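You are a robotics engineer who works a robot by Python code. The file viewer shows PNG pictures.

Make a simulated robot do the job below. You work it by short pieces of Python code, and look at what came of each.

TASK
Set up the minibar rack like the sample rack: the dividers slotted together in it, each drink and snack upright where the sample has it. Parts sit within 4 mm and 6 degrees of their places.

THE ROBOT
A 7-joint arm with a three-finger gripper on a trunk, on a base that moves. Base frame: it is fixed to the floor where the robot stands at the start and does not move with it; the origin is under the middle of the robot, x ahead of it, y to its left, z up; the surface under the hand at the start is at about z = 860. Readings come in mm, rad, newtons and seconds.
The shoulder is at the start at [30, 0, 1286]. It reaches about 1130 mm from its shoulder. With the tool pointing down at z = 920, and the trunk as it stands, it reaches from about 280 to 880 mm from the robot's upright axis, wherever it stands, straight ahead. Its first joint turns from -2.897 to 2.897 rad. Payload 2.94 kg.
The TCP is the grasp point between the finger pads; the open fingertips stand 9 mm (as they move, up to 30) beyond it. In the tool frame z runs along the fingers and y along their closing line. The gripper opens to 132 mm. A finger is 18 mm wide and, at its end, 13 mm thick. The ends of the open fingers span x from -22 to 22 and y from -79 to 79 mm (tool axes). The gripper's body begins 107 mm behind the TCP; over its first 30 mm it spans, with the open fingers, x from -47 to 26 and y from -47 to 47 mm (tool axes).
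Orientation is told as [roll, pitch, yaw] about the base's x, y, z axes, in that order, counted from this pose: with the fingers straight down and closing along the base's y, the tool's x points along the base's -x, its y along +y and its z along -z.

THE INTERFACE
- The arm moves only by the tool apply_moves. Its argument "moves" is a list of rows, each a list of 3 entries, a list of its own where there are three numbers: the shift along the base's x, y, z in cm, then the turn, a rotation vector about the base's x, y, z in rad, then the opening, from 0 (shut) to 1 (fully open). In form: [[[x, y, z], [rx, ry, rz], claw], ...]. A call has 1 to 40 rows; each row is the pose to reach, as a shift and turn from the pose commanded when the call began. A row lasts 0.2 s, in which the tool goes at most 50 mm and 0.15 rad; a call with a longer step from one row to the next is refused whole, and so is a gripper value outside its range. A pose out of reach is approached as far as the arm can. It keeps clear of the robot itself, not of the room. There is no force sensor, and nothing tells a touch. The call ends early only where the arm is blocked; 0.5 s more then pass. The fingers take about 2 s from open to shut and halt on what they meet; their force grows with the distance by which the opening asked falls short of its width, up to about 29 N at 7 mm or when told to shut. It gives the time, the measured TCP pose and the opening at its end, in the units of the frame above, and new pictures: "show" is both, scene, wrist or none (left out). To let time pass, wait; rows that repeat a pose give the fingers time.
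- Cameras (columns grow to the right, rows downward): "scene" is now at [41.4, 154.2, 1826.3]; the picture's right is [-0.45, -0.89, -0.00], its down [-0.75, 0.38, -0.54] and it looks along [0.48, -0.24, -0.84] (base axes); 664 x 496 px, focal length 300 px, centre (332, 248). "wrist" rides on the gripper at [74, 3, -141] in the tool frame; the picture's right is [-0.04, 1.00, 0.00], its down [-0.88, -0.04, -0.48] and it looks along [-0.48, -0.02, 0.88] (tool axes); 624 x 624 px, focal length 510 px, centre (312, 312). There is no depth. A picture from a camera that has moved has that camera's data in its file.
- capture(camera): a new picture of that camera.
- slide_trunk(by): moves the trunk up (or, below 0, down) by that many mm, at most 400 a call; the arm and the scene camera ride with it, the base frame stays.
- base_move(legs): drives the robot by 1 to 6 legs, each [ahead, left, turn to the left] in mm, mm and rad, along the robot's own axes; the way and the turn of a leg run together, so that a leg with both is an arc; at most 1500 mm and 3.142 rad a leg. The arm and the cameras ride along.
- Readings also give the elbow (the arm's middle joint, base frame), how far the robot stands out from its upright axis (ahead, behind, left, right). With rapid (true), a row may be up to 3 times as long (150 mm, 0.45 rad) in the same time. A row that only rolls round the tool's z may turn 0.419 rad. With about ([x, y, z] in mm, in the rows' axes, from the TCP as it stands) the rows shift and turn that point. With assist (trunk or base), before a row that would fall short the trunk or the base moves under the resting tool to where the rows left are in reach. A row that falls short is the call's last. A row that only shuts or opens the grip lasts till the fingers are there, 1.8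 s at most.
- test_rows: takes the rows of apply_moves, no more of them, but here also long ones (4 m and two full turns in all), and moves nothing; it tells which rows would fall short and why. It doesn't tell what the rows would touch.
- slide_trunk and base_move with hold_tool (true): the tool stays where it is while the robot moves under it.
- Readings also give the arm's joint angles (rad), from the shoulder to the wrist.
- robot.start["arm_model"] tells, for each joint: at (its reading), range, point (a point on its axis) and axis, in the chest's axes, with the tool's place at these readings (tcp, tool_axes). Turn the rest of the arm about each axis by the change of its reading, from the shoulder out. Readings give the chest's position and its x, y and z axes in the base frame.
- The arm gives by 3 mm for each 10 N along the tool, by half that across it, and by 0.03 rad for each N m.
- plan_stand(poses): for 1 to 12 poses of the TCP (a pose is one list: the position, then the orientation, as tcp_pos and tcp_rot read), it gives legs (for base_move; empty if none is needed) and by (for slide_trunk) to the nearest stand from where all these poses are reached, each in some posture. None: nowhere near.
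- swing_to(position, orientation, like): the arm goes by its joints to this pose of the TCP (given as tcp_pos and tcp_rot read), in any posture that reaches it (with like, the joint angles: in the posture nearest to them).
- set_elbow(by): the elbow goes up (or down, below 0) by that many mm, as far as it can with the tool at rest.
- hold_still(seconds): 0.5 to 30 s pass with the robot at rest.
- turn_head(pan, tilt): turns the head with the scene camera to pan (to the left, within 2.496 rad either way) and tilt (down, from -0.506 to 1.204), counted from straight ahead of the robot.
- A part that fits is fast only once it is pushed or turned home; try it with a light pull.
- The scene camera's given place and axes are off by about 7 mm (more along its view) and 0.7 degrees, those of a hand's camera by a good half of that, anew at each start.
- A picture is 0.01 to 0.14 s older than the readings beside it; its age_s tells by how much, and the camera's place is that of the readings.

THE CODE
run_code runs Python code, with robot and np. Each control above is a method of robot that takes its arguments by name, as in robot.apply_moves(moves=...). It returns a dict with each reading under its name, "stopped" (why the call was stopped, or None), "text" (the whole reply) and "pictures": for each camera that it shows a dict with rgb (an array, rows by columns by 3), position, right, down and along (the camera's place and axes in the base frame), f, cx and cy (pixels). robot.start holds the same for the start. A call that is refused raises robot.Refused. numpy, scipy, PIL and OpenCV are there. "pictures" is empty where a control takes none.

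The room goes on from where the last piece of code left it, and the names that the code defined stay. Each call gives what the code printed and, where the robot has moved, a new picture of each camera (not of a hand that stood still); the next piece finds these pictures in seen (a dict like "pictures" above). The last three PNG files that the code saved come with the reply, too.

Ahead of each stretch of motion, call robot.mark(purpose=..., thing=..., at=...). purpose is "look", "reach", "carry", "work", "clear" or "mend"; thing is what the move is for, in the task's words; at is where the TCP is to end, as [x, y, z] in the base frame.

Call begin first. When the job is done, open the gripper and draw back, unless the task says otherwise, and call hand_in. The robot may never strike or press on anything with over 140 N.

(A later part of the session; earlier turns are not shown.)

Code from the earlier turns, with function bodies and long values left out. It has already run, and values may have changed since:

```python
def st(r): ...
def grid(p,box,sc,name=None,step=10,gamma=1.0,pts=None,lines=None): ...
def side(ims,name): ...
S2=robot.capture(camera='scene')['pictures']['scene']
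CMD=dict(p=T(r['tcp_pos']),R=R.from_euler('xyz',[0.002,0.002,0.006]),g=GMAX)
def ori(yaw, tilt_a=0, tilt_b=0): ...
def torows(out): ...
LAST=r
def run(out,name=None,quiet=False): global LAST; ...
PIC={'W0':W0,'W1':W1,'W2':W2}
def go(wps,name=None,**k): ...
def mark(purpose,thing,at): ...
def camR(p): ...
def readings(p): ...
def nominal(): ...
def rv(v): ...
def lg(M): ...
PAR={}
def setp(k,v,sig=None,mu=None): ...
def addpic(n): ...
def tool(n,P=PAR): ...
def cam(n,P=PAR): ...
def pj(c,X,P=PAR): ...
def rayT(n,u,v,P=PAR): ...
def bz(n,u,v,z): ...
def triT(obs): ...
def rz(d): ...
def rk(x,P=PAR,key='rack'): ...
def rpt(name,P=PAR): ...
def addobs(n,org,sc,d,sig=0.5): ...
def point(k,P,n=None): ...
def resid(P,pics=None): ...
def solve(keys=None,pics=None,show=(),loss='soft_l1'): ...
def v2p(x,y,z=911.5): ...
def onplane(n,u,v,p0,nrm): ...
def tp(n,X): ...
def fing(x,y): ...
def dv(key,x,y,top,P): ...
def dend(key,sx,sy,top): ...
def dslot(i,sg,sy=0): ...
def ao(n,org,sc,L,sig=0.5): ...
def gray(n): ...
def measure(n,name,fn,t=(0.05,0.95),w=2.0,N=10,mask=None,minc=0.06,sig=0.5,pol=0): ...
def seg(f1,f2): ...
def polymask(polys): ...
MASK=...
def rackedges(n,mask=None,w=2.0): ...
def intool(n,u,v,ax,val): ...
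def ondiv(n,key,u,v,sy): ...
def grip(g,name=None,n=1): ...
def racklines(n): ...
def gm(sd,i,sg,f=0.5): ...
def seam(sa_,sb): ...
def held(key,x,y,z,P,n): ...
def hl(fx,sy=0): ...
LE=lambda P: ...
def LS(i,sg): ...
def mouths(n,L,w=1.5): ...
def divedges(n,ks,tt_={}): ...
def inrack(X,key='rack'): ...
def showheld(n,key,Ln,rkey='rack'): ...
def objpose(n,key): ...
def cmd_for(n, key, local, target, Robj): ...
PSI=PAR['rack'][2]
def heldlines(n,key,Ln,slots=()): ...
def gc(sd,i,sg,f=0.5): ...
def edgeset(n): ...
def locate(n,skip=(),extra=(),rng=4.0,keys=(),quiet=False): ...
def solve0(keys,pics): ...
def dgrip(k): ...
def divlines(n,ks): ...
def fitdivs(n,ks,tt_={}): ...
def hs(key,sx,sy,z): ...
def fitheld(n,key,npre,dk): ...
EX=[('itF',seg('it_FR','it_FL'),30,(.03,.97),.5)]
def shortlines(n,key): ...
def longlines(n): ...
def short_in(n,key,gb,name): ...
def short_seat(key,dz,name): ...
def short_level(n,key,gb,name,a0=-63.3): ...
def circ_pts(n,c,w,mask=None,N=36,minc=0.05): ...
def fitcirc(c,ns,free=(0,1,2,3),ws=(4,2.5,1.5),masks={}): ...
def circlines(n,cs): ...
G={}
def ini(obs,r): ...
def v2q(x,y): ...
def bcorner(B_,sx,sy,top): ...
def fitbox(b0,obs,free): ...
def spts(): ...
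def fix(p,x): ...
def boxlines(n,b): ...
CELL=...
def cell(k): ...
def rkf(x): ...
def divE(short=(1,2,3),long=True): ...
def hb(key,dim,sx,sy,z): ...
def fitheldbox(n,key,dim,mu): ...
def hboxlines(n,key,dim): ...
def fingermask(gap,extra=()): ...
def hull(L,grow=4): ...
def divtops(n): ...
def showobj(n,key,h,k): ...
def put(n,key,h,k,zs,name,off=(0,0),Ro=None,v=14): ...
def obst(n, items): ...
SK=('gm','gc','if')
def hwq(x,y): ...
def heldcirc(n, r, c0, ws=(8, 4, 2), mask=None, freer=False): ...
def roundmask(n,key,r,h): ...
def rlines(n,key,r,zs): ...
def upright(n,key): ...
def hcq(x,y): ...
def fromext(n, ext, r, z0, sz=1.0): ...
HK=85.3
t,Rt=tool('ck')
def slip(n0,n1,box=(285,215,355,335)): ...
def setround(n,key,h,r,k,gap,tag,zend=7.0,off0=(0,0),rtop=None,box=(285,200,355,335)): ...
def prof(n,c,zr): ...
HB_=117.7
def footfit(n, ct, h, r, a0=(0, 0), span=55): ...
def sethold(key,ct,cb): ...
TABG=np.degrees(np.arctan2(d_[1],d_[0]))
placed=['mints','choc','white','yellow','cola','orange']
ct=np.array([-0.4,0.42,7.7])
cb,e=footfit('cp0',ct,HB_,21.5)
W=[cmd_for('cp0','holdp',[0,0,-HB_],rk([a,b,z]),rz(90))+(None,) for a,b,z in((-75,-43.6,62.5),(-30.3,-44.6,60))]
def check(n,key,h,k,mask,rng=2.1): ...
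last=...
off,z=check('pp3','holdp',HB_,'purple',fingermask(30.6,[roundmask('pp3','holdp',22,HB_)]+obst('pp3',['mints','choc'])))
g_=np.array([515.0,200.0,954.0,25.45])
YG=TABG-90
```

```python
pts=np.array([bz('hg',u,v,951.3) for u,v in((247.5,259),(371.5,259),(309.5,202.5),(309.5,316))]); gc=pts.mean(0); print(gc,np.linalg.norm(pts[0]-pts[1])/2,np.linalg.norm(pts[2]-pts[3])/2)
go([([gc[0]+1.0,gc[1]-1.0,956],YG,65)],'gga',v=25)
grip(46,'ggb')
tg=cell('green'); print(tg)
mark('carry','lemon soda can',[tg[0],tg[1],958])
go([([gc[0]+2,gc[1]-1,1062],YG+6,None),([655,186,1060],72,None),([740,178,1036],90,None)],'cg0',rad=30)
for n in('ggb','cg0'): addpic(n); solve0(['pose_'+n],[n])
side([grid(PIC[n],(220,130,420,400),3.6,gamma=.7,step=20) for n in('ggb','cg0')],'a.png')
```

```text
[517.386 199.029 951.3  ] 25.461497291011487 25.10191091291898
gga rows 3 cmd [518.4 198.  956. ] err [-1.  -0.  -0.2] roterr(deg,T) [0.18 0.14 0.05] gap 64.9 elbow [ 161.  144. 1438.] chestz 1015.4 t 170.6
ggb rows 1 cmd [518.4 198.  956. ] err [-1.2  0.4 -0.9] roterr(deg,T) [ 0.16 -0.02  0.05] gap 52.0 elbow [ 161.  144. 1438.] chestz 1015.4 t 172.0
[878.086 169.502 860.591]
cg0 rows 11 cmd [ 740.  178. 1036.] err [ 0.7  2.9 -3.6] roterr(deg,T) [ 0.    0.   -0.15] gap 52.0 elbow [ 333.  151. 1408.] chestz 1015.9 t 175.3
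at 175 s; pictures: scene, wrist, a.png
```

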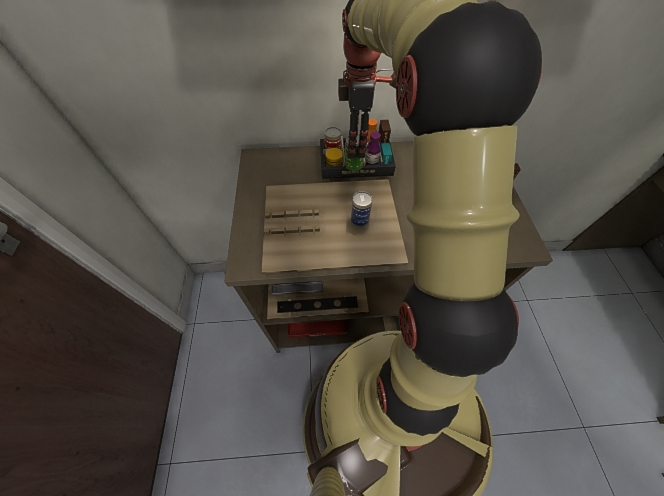

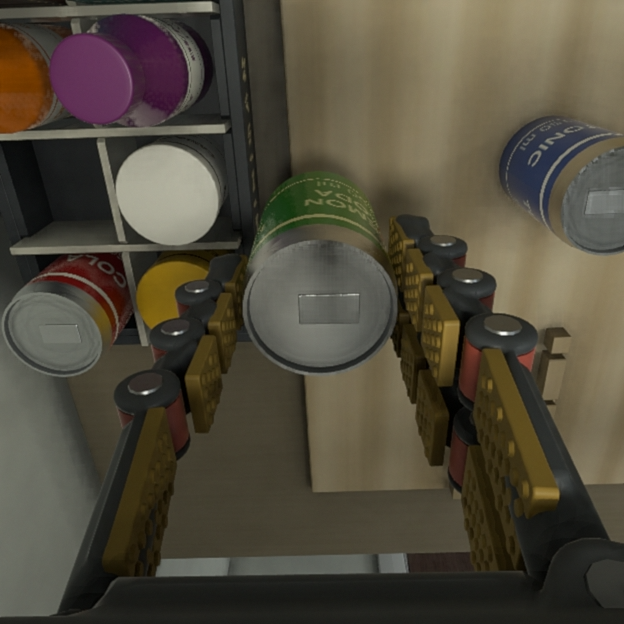

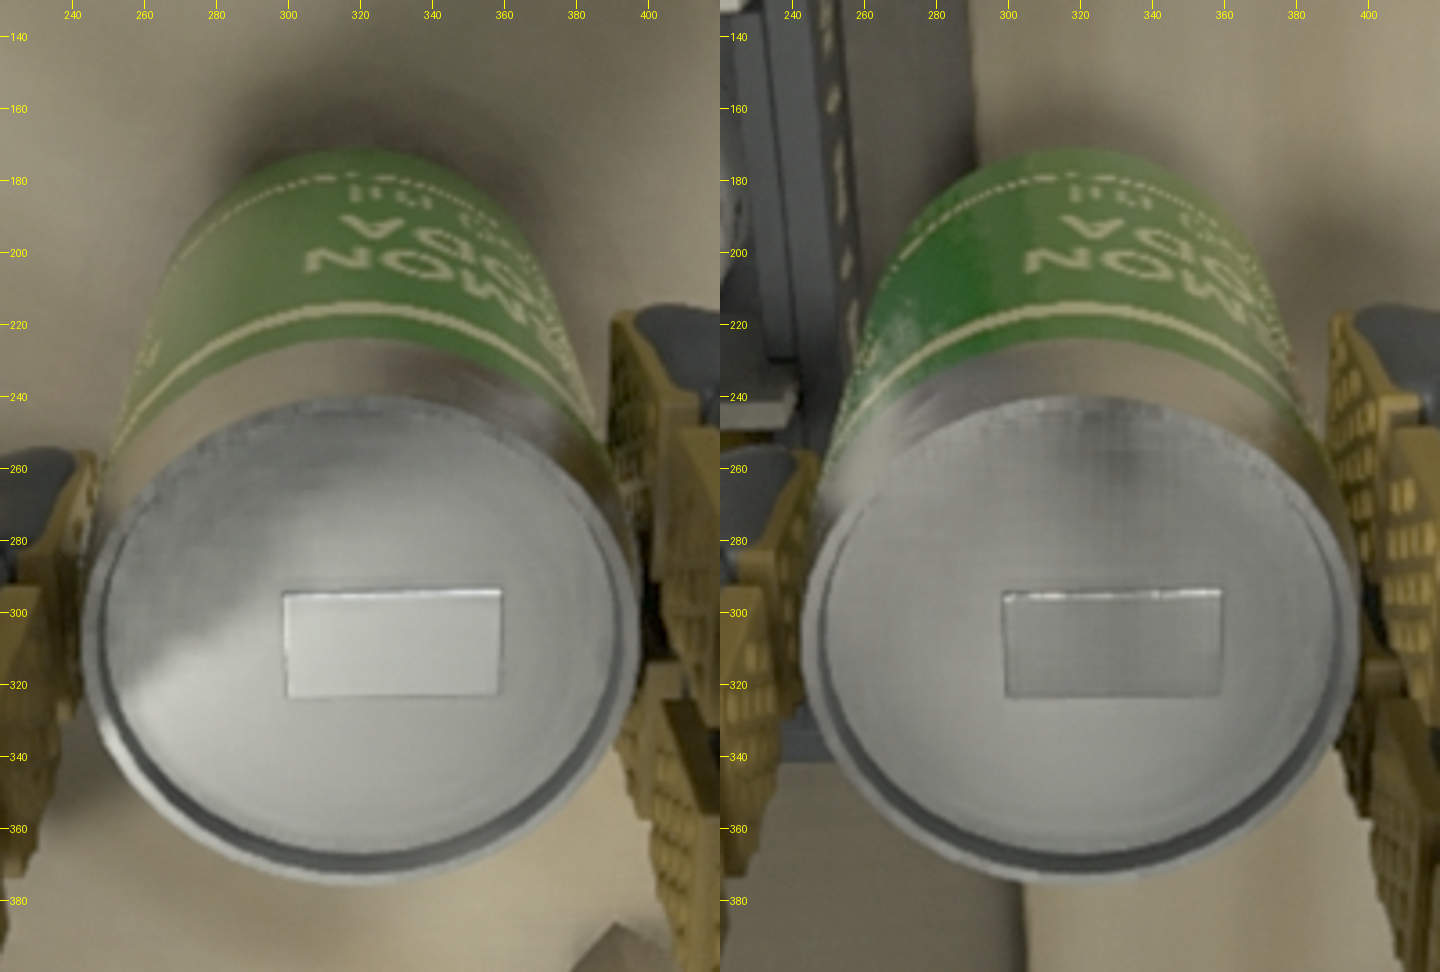

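```python
z0=tool('ggb')[0][2]-951.3
ct,e=fromext('cg0',[243,397.3,239.5,376],25.45,z0); print(z0,ct,e)
cb,e=footfit('cg0',ct,HK-1,26.05); print(cb,e); sethold('holdg',ct,cb)
placed=['mints','choc','white','yellow','cola','orange','purple']
off,z=check('cg0','holdg',HK,'green',fingermask(52,[roundmask('cg0','holdg',27,HK)]+obst('cg0',['mints','choc','cola'])))
Rg=rz(90+PSI)
W=[cmd_for('cg0','holdg',[0,0,-HK],rk([a,b,z]),Rg)+(None,) for a,b,z in((-35,17.5,79),(30.3,13.5,76))]
t,_=tool('cg0'); err=t-CMD['p']; print('err now',err)
W=[(p+0.7*(err-np.array([-0.6,0.4,-0.3])),o,g) for p,o,g in W]; print([w[0] for w in W])
go(W,'cg',v=30); addpic('cg'); solve0(['pose_cg'],['cg'])
off,z=check('cg','holdg',HK,'green',fingermask(52,[roundmask('cg','holdg',27,HK)]+obst('cg',['mints','choc','cola'])))
grid(PIC['cg'],(160,0,624,460),2.7,'a.png',gamma=.55,step=20,lines=racklines('cg')[:2]+divtops('cg')+rlines('cg','holdg',25.45,[0])+rlines('cg','holdg',26.05,[-HK+2]))
```

```text
3.8709718662461228 [-1.638  0.548  3.797] [-0.1  0.1  0.1 -0.2 -0.1]
[-3.553  0.369 87.097] 0.32
holdg [-1.64  0.55  3.8   0.12 -1.32  0.  ]
Traceback (most recent call last):
  File "code74", line 6, in <module>
    off,z=check('cg0','holdg',HK,'green',fingermask(52,[roundmask('cg0','holdg',27,HK)]+obst('cg0',['mints','choc','cola'])))
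          ~~~~~^^^^^^^^^^^^^^^^^^^^^^^^^^^^^^^^^^^^^^^^^^^^^^^^^^^^^^^^^^^^^^^^^^^^^^^^^^^^^^^^^^^^^^^^^^^^^^^^^^^^^^^^^^^^^^
  File "code71", line 3, in check
    MASK[n]=mask; locate(n,extra=EX+divE(),skip=SK,rng=rng); showobj(n,key,h,k)
                  ~~~~~~^^^^^^^^^^^^^^^^^^^^^^^^^^^^^^^^^^^
  File "code22", line 30, in locate
    E=[e for e in edgeset(n) if not any(e[0].startswith(x) for x in skip)]+list(extra)
                  ~~~~~~~^^^
  File "code22", line 24, in edgeset
    E.append(('gc%d%d%d'%(sd,i,sg),seg(gc(sd,i,sg,0),gc(sd,i,sg,1)),3,(.25,.75),.4)) if (sg*d<0 or abs(d)<.4*dz) else None
                                       ~~^^^^^^^^^^^
TypeError: 'numpy.ndarray' object is not callable
at 175 s; pictures: none, as the robot has not moved
```

```python
def gc(sd,i,sg,f=0.5):
    def fn(P,n):
        HA,HB,t1,t2,H,fl=P['rd'];g=P['gr'];w,d=P['ch']
        if i>0: return rk([sd*(HA-t1-t2*f),g[i]+sg*w,H-d],P)
        return rk([g[0]+sg*w,sd*(HB-t1-t2*f),H-d],P)
    return fn
X=intool('cg0',318,170.7,2,ct[2]+HK-2); print('foot edge',X); cb=np.array([X[0]-26.05,0.4,X[2]]); sethold('holdg',ct,cb)
off,z=check('cg0','holdg',HK,'green',fingermask(52,[roundmask('cg0','holdg',27,HK)]+obst('cg0',['mints','choc','cola'])))
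grid(PIC['cg0'],(0,0,460,420),2.7,'b.png',gamma=.55,step=20,lines=racklines('cg0')[:2]+divtops('cg0')+rlines('cg0','holdg',25.45,[0])+rlines('cg0','holdg',26.05,[-HK+2]))
Rg=rz(90+PSI)
W=[cmd_for('cg0','holdg',[0,0,-HK],rk([a,b,z]),Rg)+(None,) for a,b,z in((-35,17.5,79),(30.3,13.2,76))]
t,_=tool('cg0'); err=t-CMD['p']; print('err now',err)
W=[(p+0.7*(err-np.array([-0.6,0.4,-0.3])),o,g) for p,o,g in W]; print([w[0] for w in W])
assert abs(W[1][0][0]-878)<4 and abs(W[1][0][1]-170)<4.5 and 1020<W[1][0][2]<1032
go(W,'cg',v=30); addpic('cg'); solve0(['pose_cg'],['cg'])
off,z=check('cg','holdg',HK,'green',fingermask(52,[roundmask('cg','holdg',27,HK)]+obst('cg',['mints','choc','cola'])))
grid(PIC['cg'],(160,0,624,460),2.7,'a.png',gamma=.55,step=20,lines=racklines('cg')[:2]+divtops('cg')+rlines('cg','holdg',25.45,[0])+rlines('cg','holdg',26.05,[-HK+2]))
```

```text
foot edge [25.902  1.034 87.097]
holdg [-1.64  0.55  3.8   0.1   1.03  0.  ]
cg0 coarse [ 0.36 -0.3  -1.2   0.  ] rms rms 0.62 n 133 pose-read [-0.41 -0.46  0.71 -0.1   0.02  0.07] pose-cmd [ 0.25  2.41 -2.89] [-0.1   0.02 -0.08]
green bottom off [-138.31   10.14] z 83.4 top off [-138.44   11.81] rot [-0.95  0.81 90.22]
err now [ 0.254  2.412 -2.887]
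[array([ 813.704,  172.235, 1029.733]), array([ 878.98 ,  167.589, 1026.733])]
cg rows 6 cmd [ 879.   167.6 1026.7] err [-0.2 -1.7 -1.3] roterr(deg,T) [-0.03 -0.08  0.25] gap 52.0 elbow [ 458.  150. 1326.] chestz 1016.3 t 177.0
cg coarse [ 0.3   0.   -0.6   0.75] rms rms 0.68 n 136 pose-read [ 0.48  0.42  0.62 -0.03 -0.04 -0.01] pose-cmd [ 0.29 -1.31 -0.71] [-0.06 -0.13  0.23]
green bottom off [ 0.85 -1.45] z 76.4 top off [ 0.64 -1.51] rot [-0.08 -0.14 90.31]
at 177 s; pictures: scene, wrist, b.png, a.png
```

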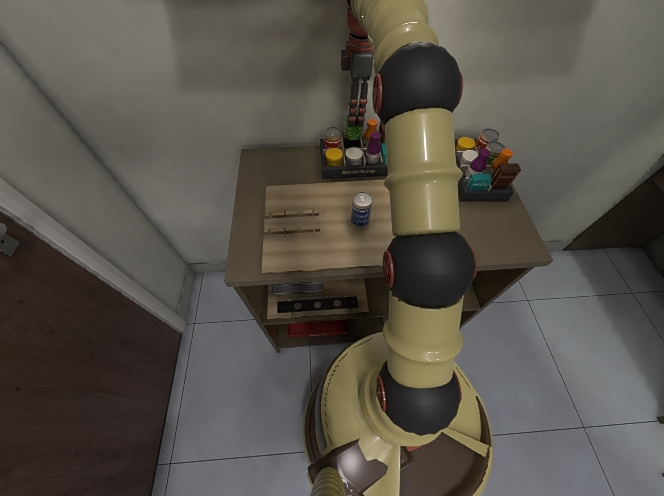

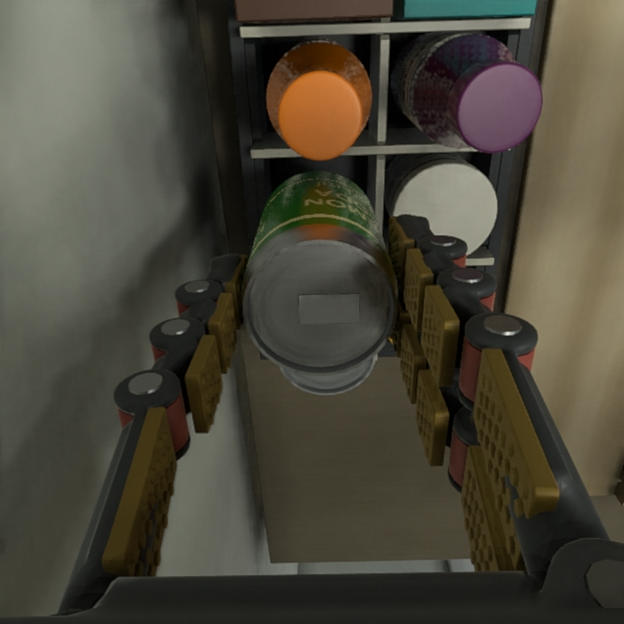

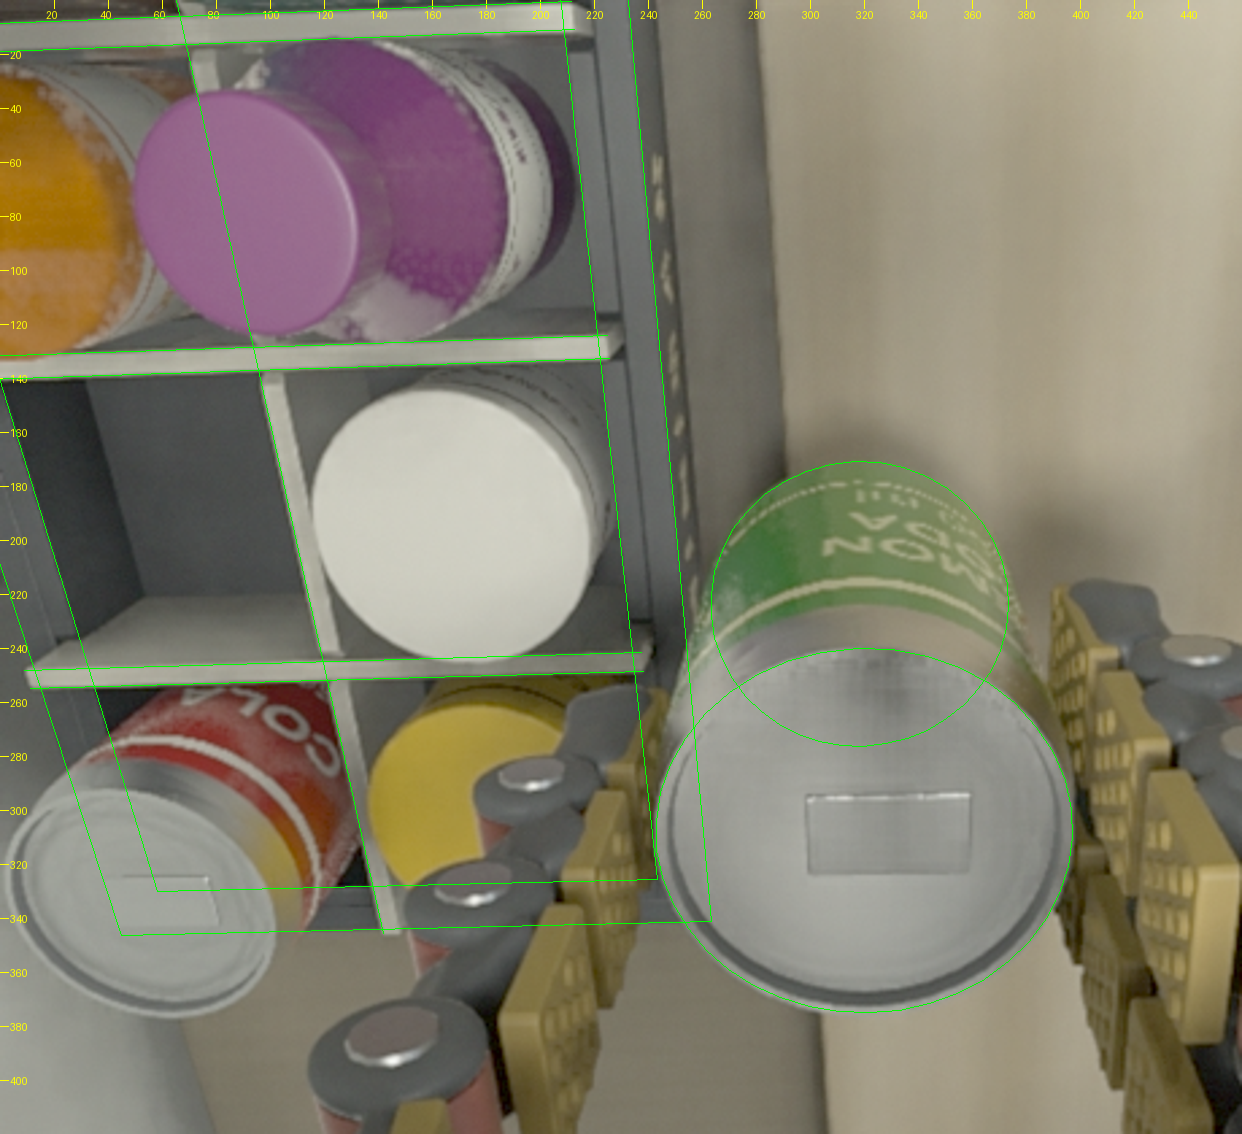

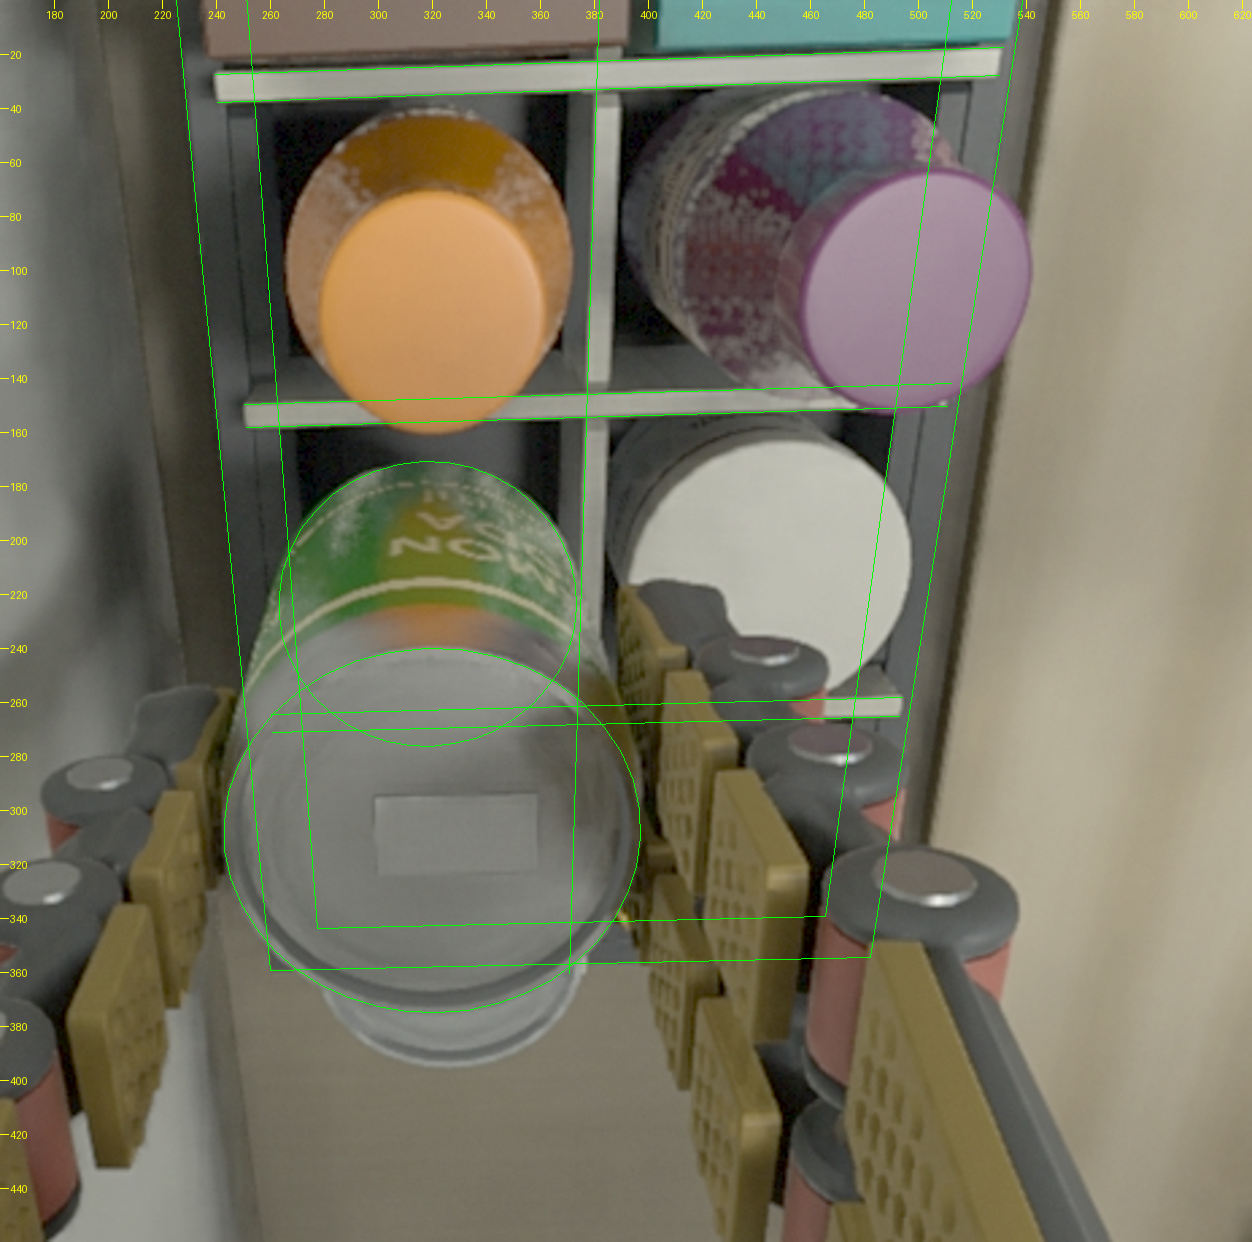

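```python
def gm_(n): return fingermask(52,[roundmask(n,'holdg',27,HK)]+obst(n,['mints','choc','cola']))
put('cg','holdg',HK,'green',[56],'pg0',off=(0.4,-0.6),Ro=Rg); last='pg0'
off,z=check(last,'holdg',HK,'green',gm_(last))
if np.abs(off).max()<2.5:
    put(last,'holdg',HK,'green',[33],'pg1',off=tuple(0.3*off),Ro=Rg); last='pg1'
    off,z=check(last,'holdg',HK,'green',gm_(last)); sl_=slip('cg',last,(290,280,368,335)); print(sl_)
    if z<35.5 and abs(sl_[0])+abs(sl_[1])<3:
        put(last,'holdg',HK,'green',[6.8],'pg2',off=tuple(0.3*off),Ro=Rg); last='pg2'
        off,z=check(last,'holdg',HK,'green',gm_(last)); print(slip('cg',last,(290,280,368,335)))
grid(PIC[last],(160,0,624,520),2.4,'a.png',gamma=.55,step=20,lines=racklines(last)[:2]+divtops(last)+rlines(last,'holdg',25.45,[0]))
```

```text
pg0 rows 3 cmd [ 878.7  168.5 1006.4] err [ 0.4 -0.1 -1.5] roterr(deg,T) [ 0.12 -0.06 -0.01] gap 52.0 elbow [ 458.  145. 1325.] chestz 1016.3 t 178.1
pg0 coarse [ 0.29 -0.3  -1.8   0.  ] rms rms 0.63 n 132 pose-read [-0.49 -1.78  0.68 -0.1  -0.04  0.06] pose-cmd [-0.08 -1.88 -0.79] [ 0.02 -0.09  0.04]
green bottom off [-0.01 -1.04] z 55.9 top off [ 0.04 -1.17] rot [ 0.09 -0.04 89.81]
pg1 rows 3 cmd [878.7 169.4 983.4] err [ 0.1 -0.  -1.1] roterr(deg,T) [ 0.2  -0.02 -0.2 ] gap 52.0 elbow [ 464.  147. 1320.] chestz 1016.3 t 179.2
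pg1 coarse [ 0.3  0.3 -0.6  0. ] rms rms 0.7 n 131 pose-read [-0.25 -0.21  0.01 -0.06 -0.08 -0.01] pose-cmd [-0.18 -0.25 -1.14] [ 0.15 -0.1  -0.21]
green bottom off [-0.09  1.51] z 32.7 top off [-0.11  1.33] rot [ 0.09 -0.1  89.74]
(np.int64(0), np.int64(0), 0.95)
pg2 rows 3 cmd [878.8 168.5 957.6] err [-1.1 -1.1 -0.4] roterr(deg,T) [ 0.27 -0.09  0.06] gap 52.0 elbow [ 464.  151. 1315.] chestz 1016.3 t 180.9
pg2 coarse [ 0.3  0.3 -0.9 -1.5] rms rms 0.67 n 131 pose-read [-0.11 -0.33 -0.81  0.01  0.04  0.02] pose-cmd [-1.17 -1.44 -1.21] [ 0.27 -0.04  0.08]
green bottom off [-1.1  -0.55] z 6.7 top off [-1.02 -0.74] rot [ 0.14 -0.05 90.3 ]
(np.int64(0), np.int64(0), 0.88)
at 181 s; pictures: scene, wrist, a.png
```

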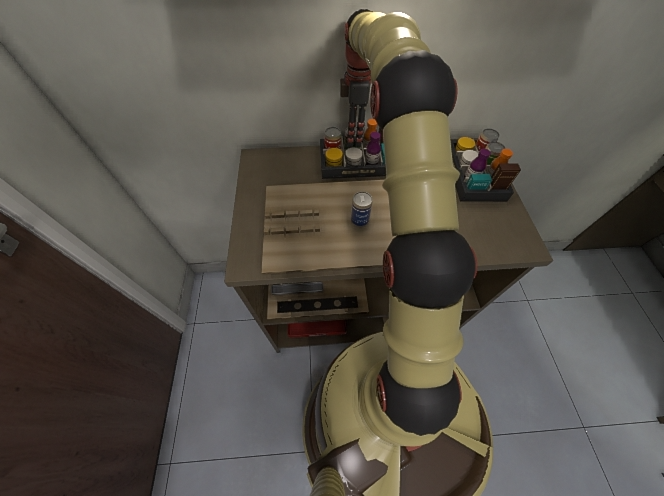

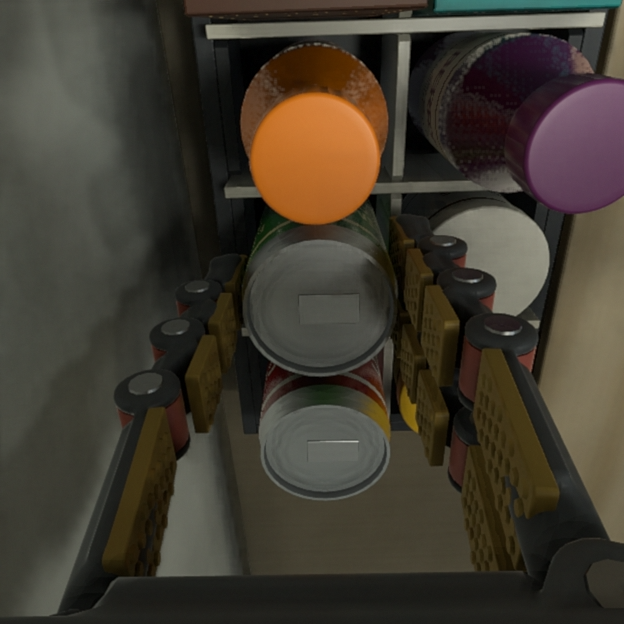

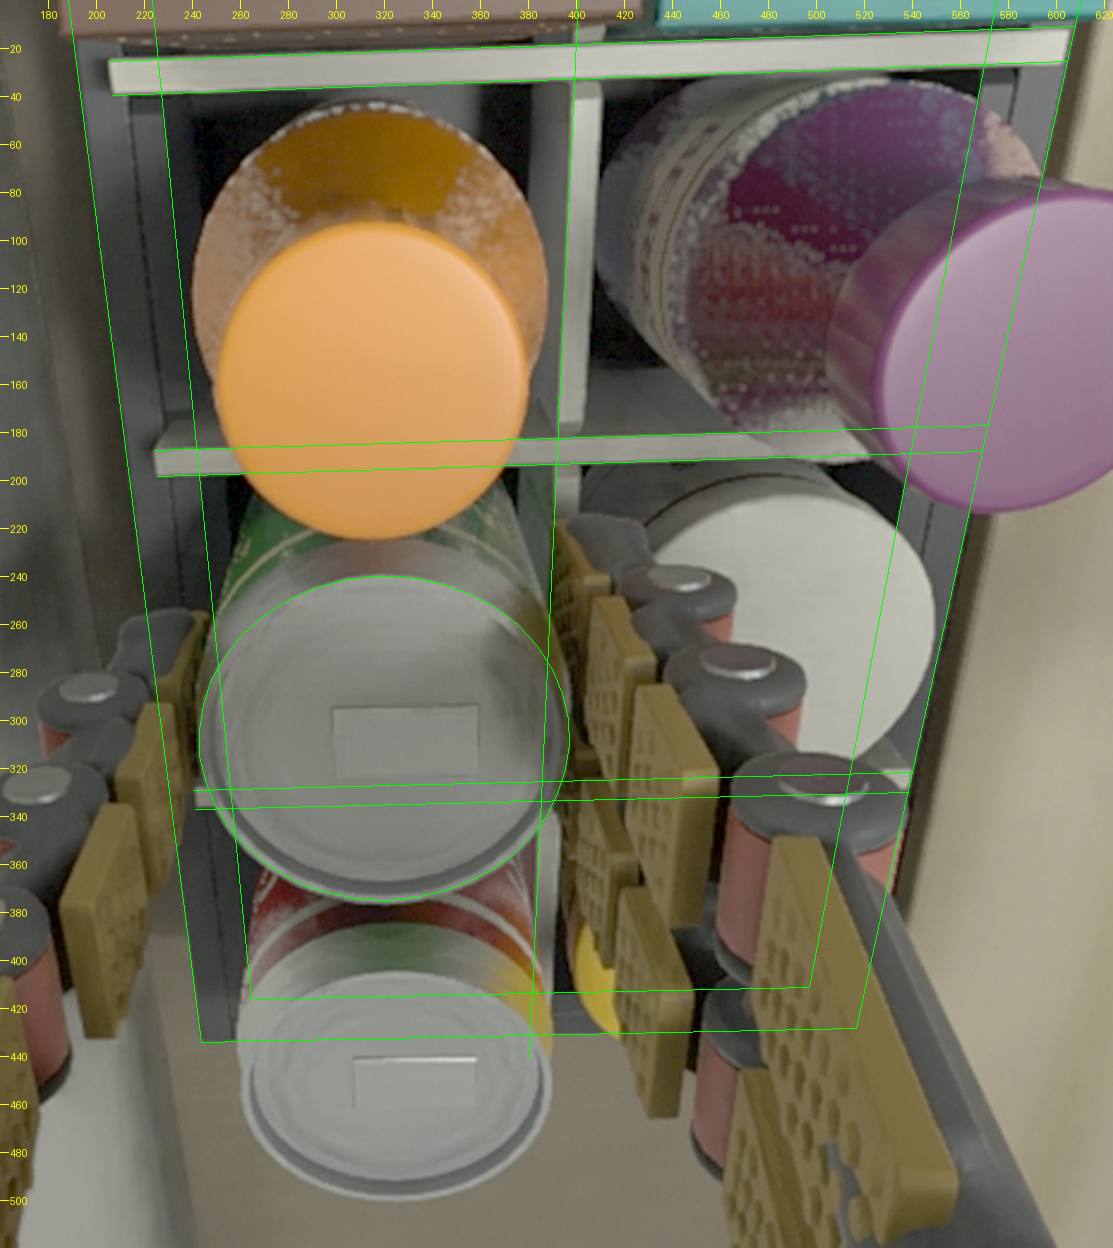

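```python
mark('clear','lemon soda can',[610,130,1110])
grip(63)
go([(CMD['p']+[0,0,84],None,None)],'f1')
go([([780,165,1047],75,72),([675,150,1052],38,110),([610,130,1110],0,132)],'f2',rad=30)
print(LAST['text'])
for n in('f1','f2'): addpic(n); solve0(['pose_'+n],[n])
SF=robot.capture(camera='scene')['pictures']['scene']
grid(PIC['f1'],(160,0,624,460),2.5,'a.png',gamma=.7,step=0)
grid(PIC['f2'],(190,310,520,570),4,'b.png',gamma=.7,step=20)
side([grid(SF,(305,105,410,195),7,step=0),grid(S2,(430,110,535,205),7,step=0)],'c.png')
```

```text
rows 1 cmd [878.8 168.5 957.6] err [-1.2 -2.   0.2] roterr(deg,T) [0.33 0.08 0.  ] gap 63.2 elbow [ 467.  149. 1313.] chestz 1016.3 t 181.8
f1 rows 4 cmd [ 878.8  168.5 1041.6] err [ 0.2 -1.5  1.2] roterr(deg,T) [0.33 0.08 0.  ] gap 63.2 elbow [ 457.  148. 1330.] chestz 1016.3 t 183.0
f2 rows 14 cmd [ 610.  130. 1110.] err [-1.8  2.5  1.4] roterr(deg,T) [-0.11 -0.06  0.01] gap 131.9 elbow [ 197.  138. 1448.] chestz 1015.9 t 186.9
time_s: 186.9
tcp_pos: [613.0, -108.2, 1111.4]
tcp_rot: [-0.002, -0.001, -0.389]
finger_gap: 131.9
joint angles: [0.415, -0.141, 0.344, 1.632, -0.002, 1.302, -0.019]
elbow: [234.5, 52.8, 1448.3]
joints allow a turn about the tool's z of: [2.967, -2.967]
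trunk travel left (down, up): [-81.0, 459.0]
robot x, y, heading: [153.0, 80.6, -0.001]
stands out: [513.0, 296.0, 273.0, 272.0]
chest position: [157.2, 76.2, 1015.9]
chest axes: [[1.0, 0.0057, -0.0029], [-0.0057, 1.0, 0.0001], [0.0029, -0.0001, 1.0]]
head pan, tilt: [-0.463, 0.998]
at 187 s; pictures: scene, wrist, a.png, b.png, c.png
```

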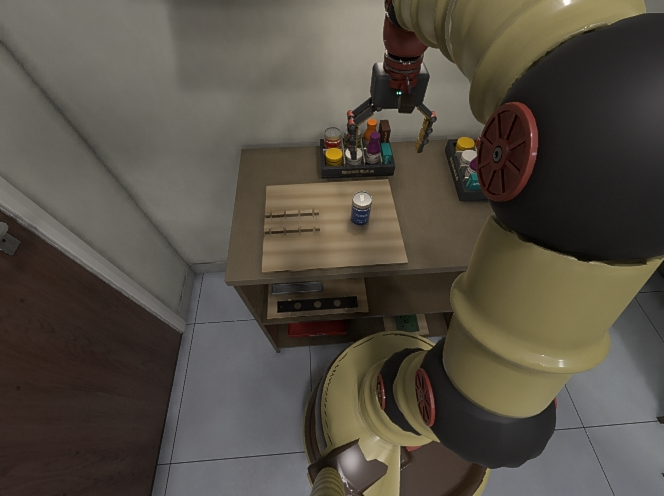

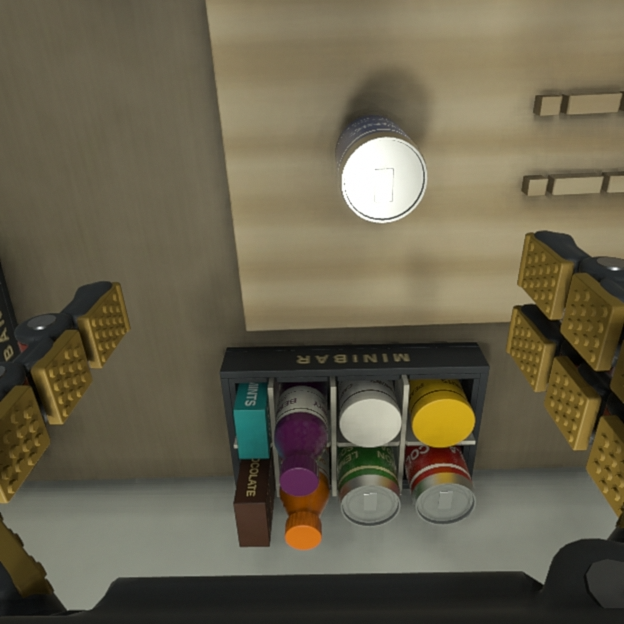

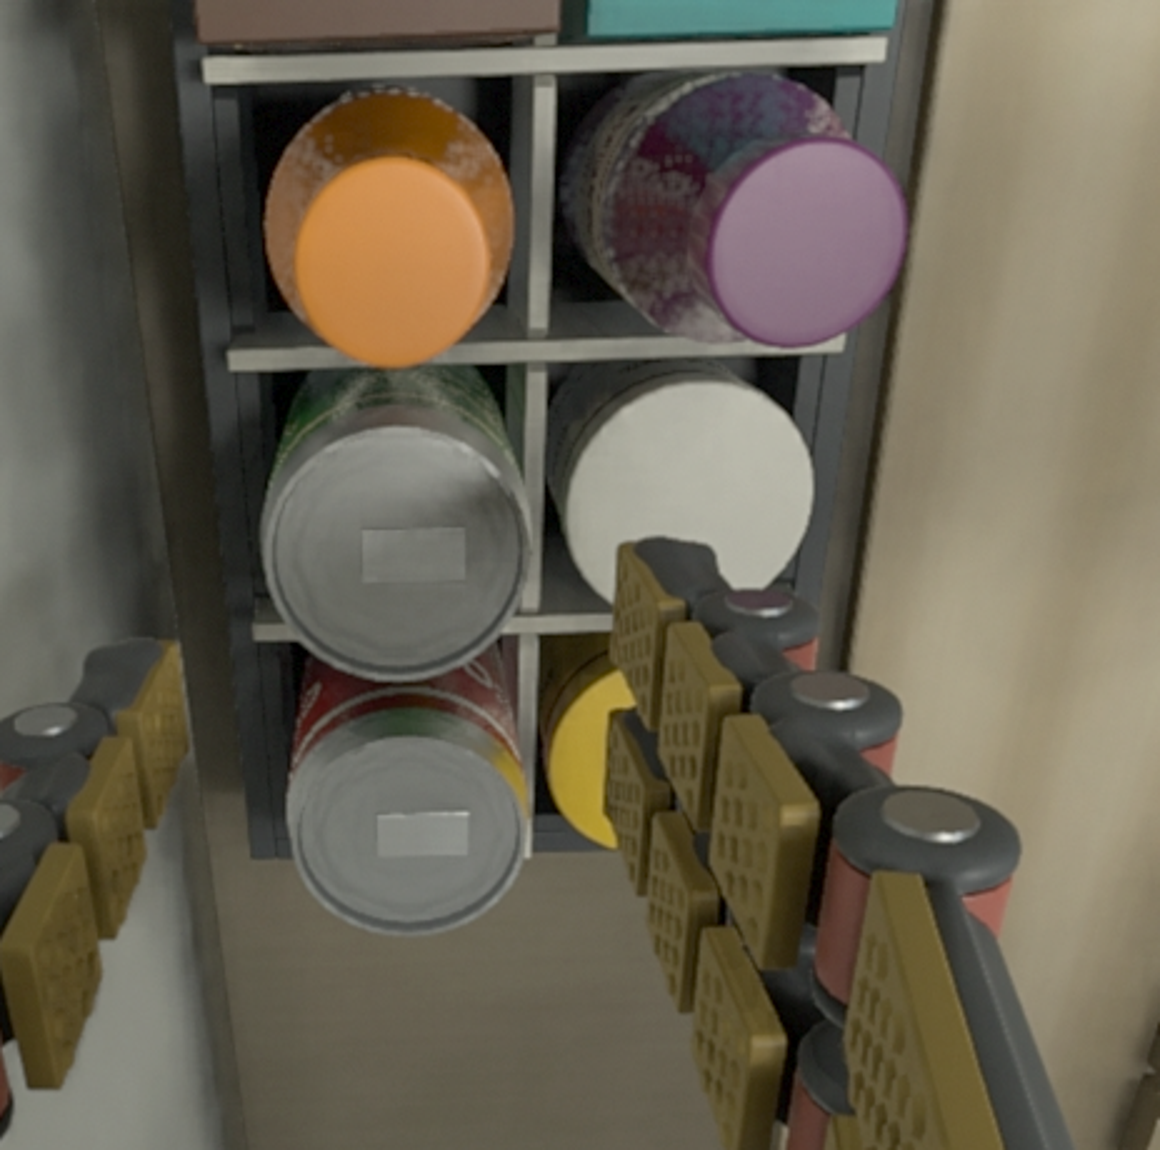

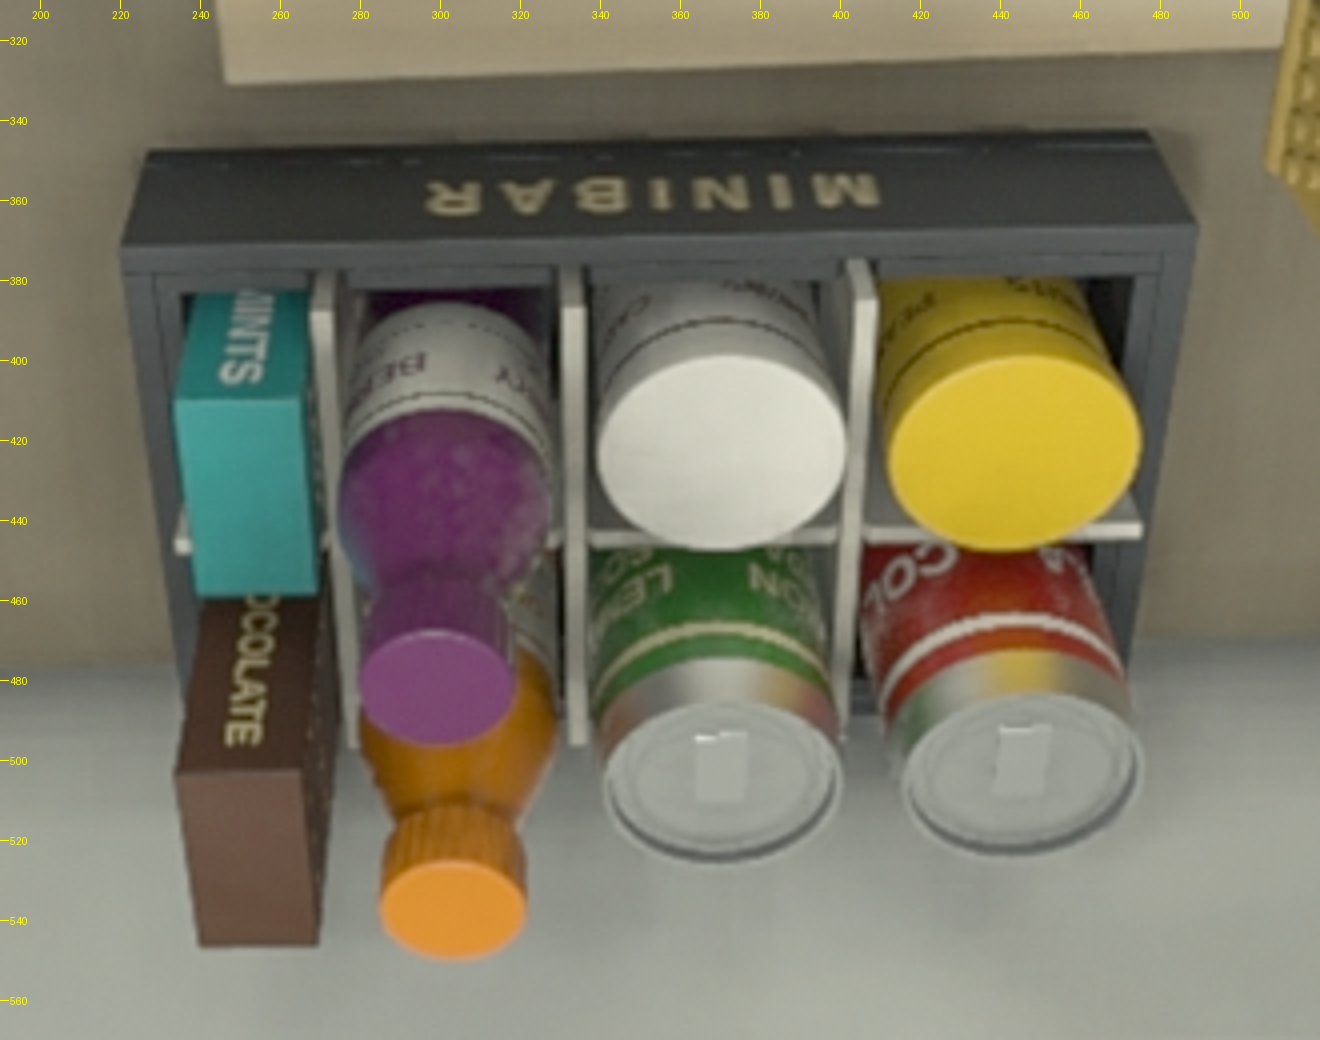

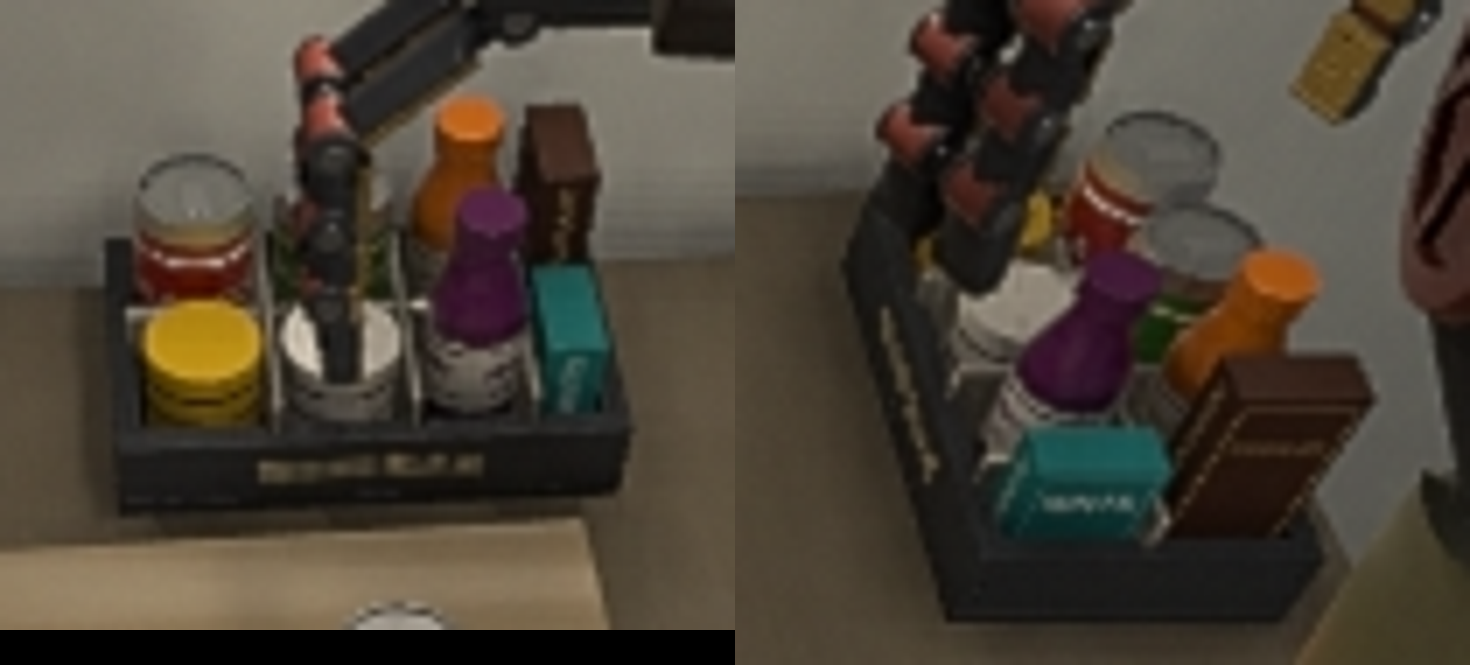

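```python
addobs('f2',(190,310),4,dict(ot_FR=(121,246),ot_FL=(1197,223),ob_FR=(147,150),ob_FL=(1149,130),it_FR=(180,294),it_FL=(1131,275)))
solve(['pose_f2'],['f2'],show=['pose_f2'])
MASK['f1']=fingermask(63,obst('f1',['mints','choc','cola','green'])); locate('f1',extra=EX+divE(),skip=SK,rng=2.1)
CS=[]
for k,z,r,ns in(('yellow',63.1,25.8,['f2']),('white',63.1,25.8,['f2','f1']),('purple',124.8,14.3,['f2','f1']),('orange',124.8,14.3,['f2','f1']),('green',92.5,25.45,['f2','f1']),('cola',92.5,25.45,['f2','f1'])):
    c,e,n_=fitcirc(list(rk([*CELL[k],z]))+[r],ns,free=(0,1,2) if len(ns)>1 else (0,1),ws=(3,2,1.5)); CS.append(c)
    print(k,'off',np.round(inrack(c[:3])-[*CELL[k],z],1),e)
f2q=lambda x,y:(190+x/4,310+y/4)
for k,z,pts in(('mints',72.8,[(175,398),(300,399),(318,596),(198,595)]),('choc',111.7,[(175,770),(299,769),(320,946),(199,946)])):
    P_=np.array([inrack(bz('f2',*f2q(*p),PAR['zt'][0]+z)) for p in pts]); d=P_[2]+P_[3]-P_[0]-P_[1]
    print(k,'off',np.round(P_.mean(0)[:2]-CELL[k],1),'yaw',round(np.degrees(np.arctan2(d[1],d[0])),1))
print('divider ends',[np.round(inrack(bz('f2',*f2q(*p),PAR['zt'][0]+53)),1)[:2].tolist() for p in((322,311),(572,306),(866,298),(578,744),(176,546),(1142,530))])
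print('tonic',fitcirc([606.2,171.5,951.3,25.45],['f2'],free=(0,1))[0],'was',G['tonic'][0])
grid(PIC['f2'],(190,310,520,570),4,'a.png',gamma=.7,step=20,lines=circlines('f2',CS)+racklines('f2')[:1]+divtops('f2'))
```

```text
rms 0.66 n 89
pose_f2 [-0.26 -0.18  0.1  -0.03  0.04  0.  ] +- [0.43 0.35 0.5  0.06 0.06 0.06]
f1 coarse [ 0.29 -0.6  -1.2   0.  ] rms rms 0.67 n 133 pose-read [-0.4   0.52 -0.51 -0.03 -0.01  0.06] pose-cmd [-0.23 -0.95  0.69] [0.3  0.08 0.07]
yellow off [-0.2  0.2  0. ] 0.24
white off [-1.4  0.3 -0.2] 0.2
purple off [-0.5 -0.8 -0.1] 0.23
orange off [-1.  -0.4 -0.2] 0.09
green off [-0.6 -0.5  0.7] 0.19
cola off [-0.2  0.1  0.3] 0.31
mints off [-0.3  1.3] yaw -0.4
choc off [-0.3  0.6] yaw 0.1
divider ends [[-63.9, -69.8], [-64.0, -18.0], [-64.6, 42.5], [63.4, -18.0], [-0.4, -106.7], [-0.3, 106.6]]
tonic [606.409 171.957 951.3    25.45 ] was [606.184 170.743 950.844  24.664]
at 187 s; pictures: a.png
```

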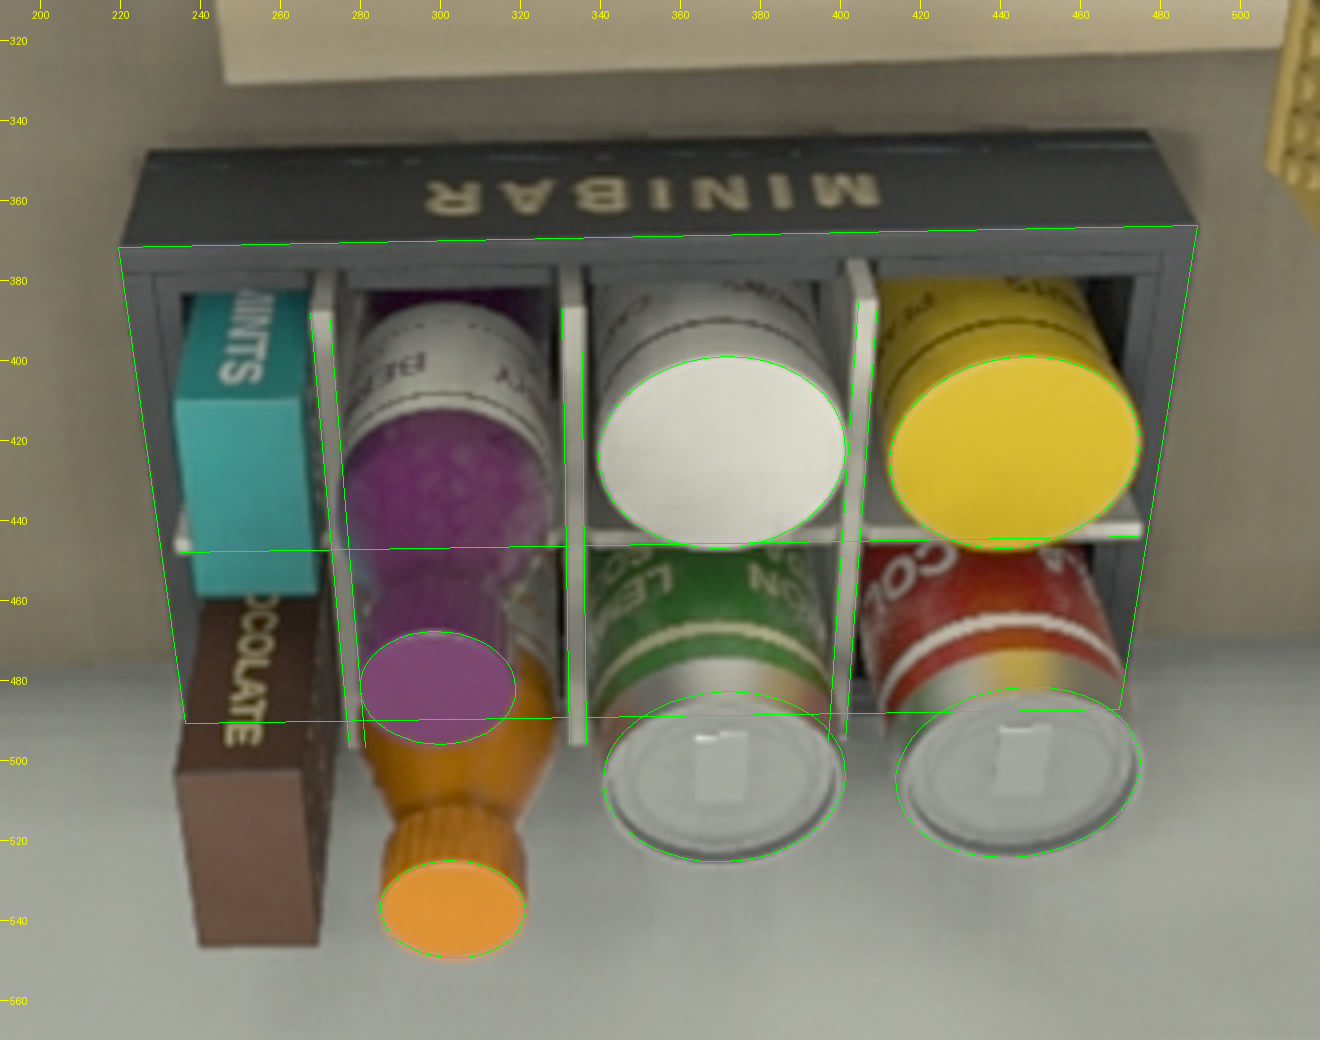

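Request:
hand_in()

```text
Handed in.
```

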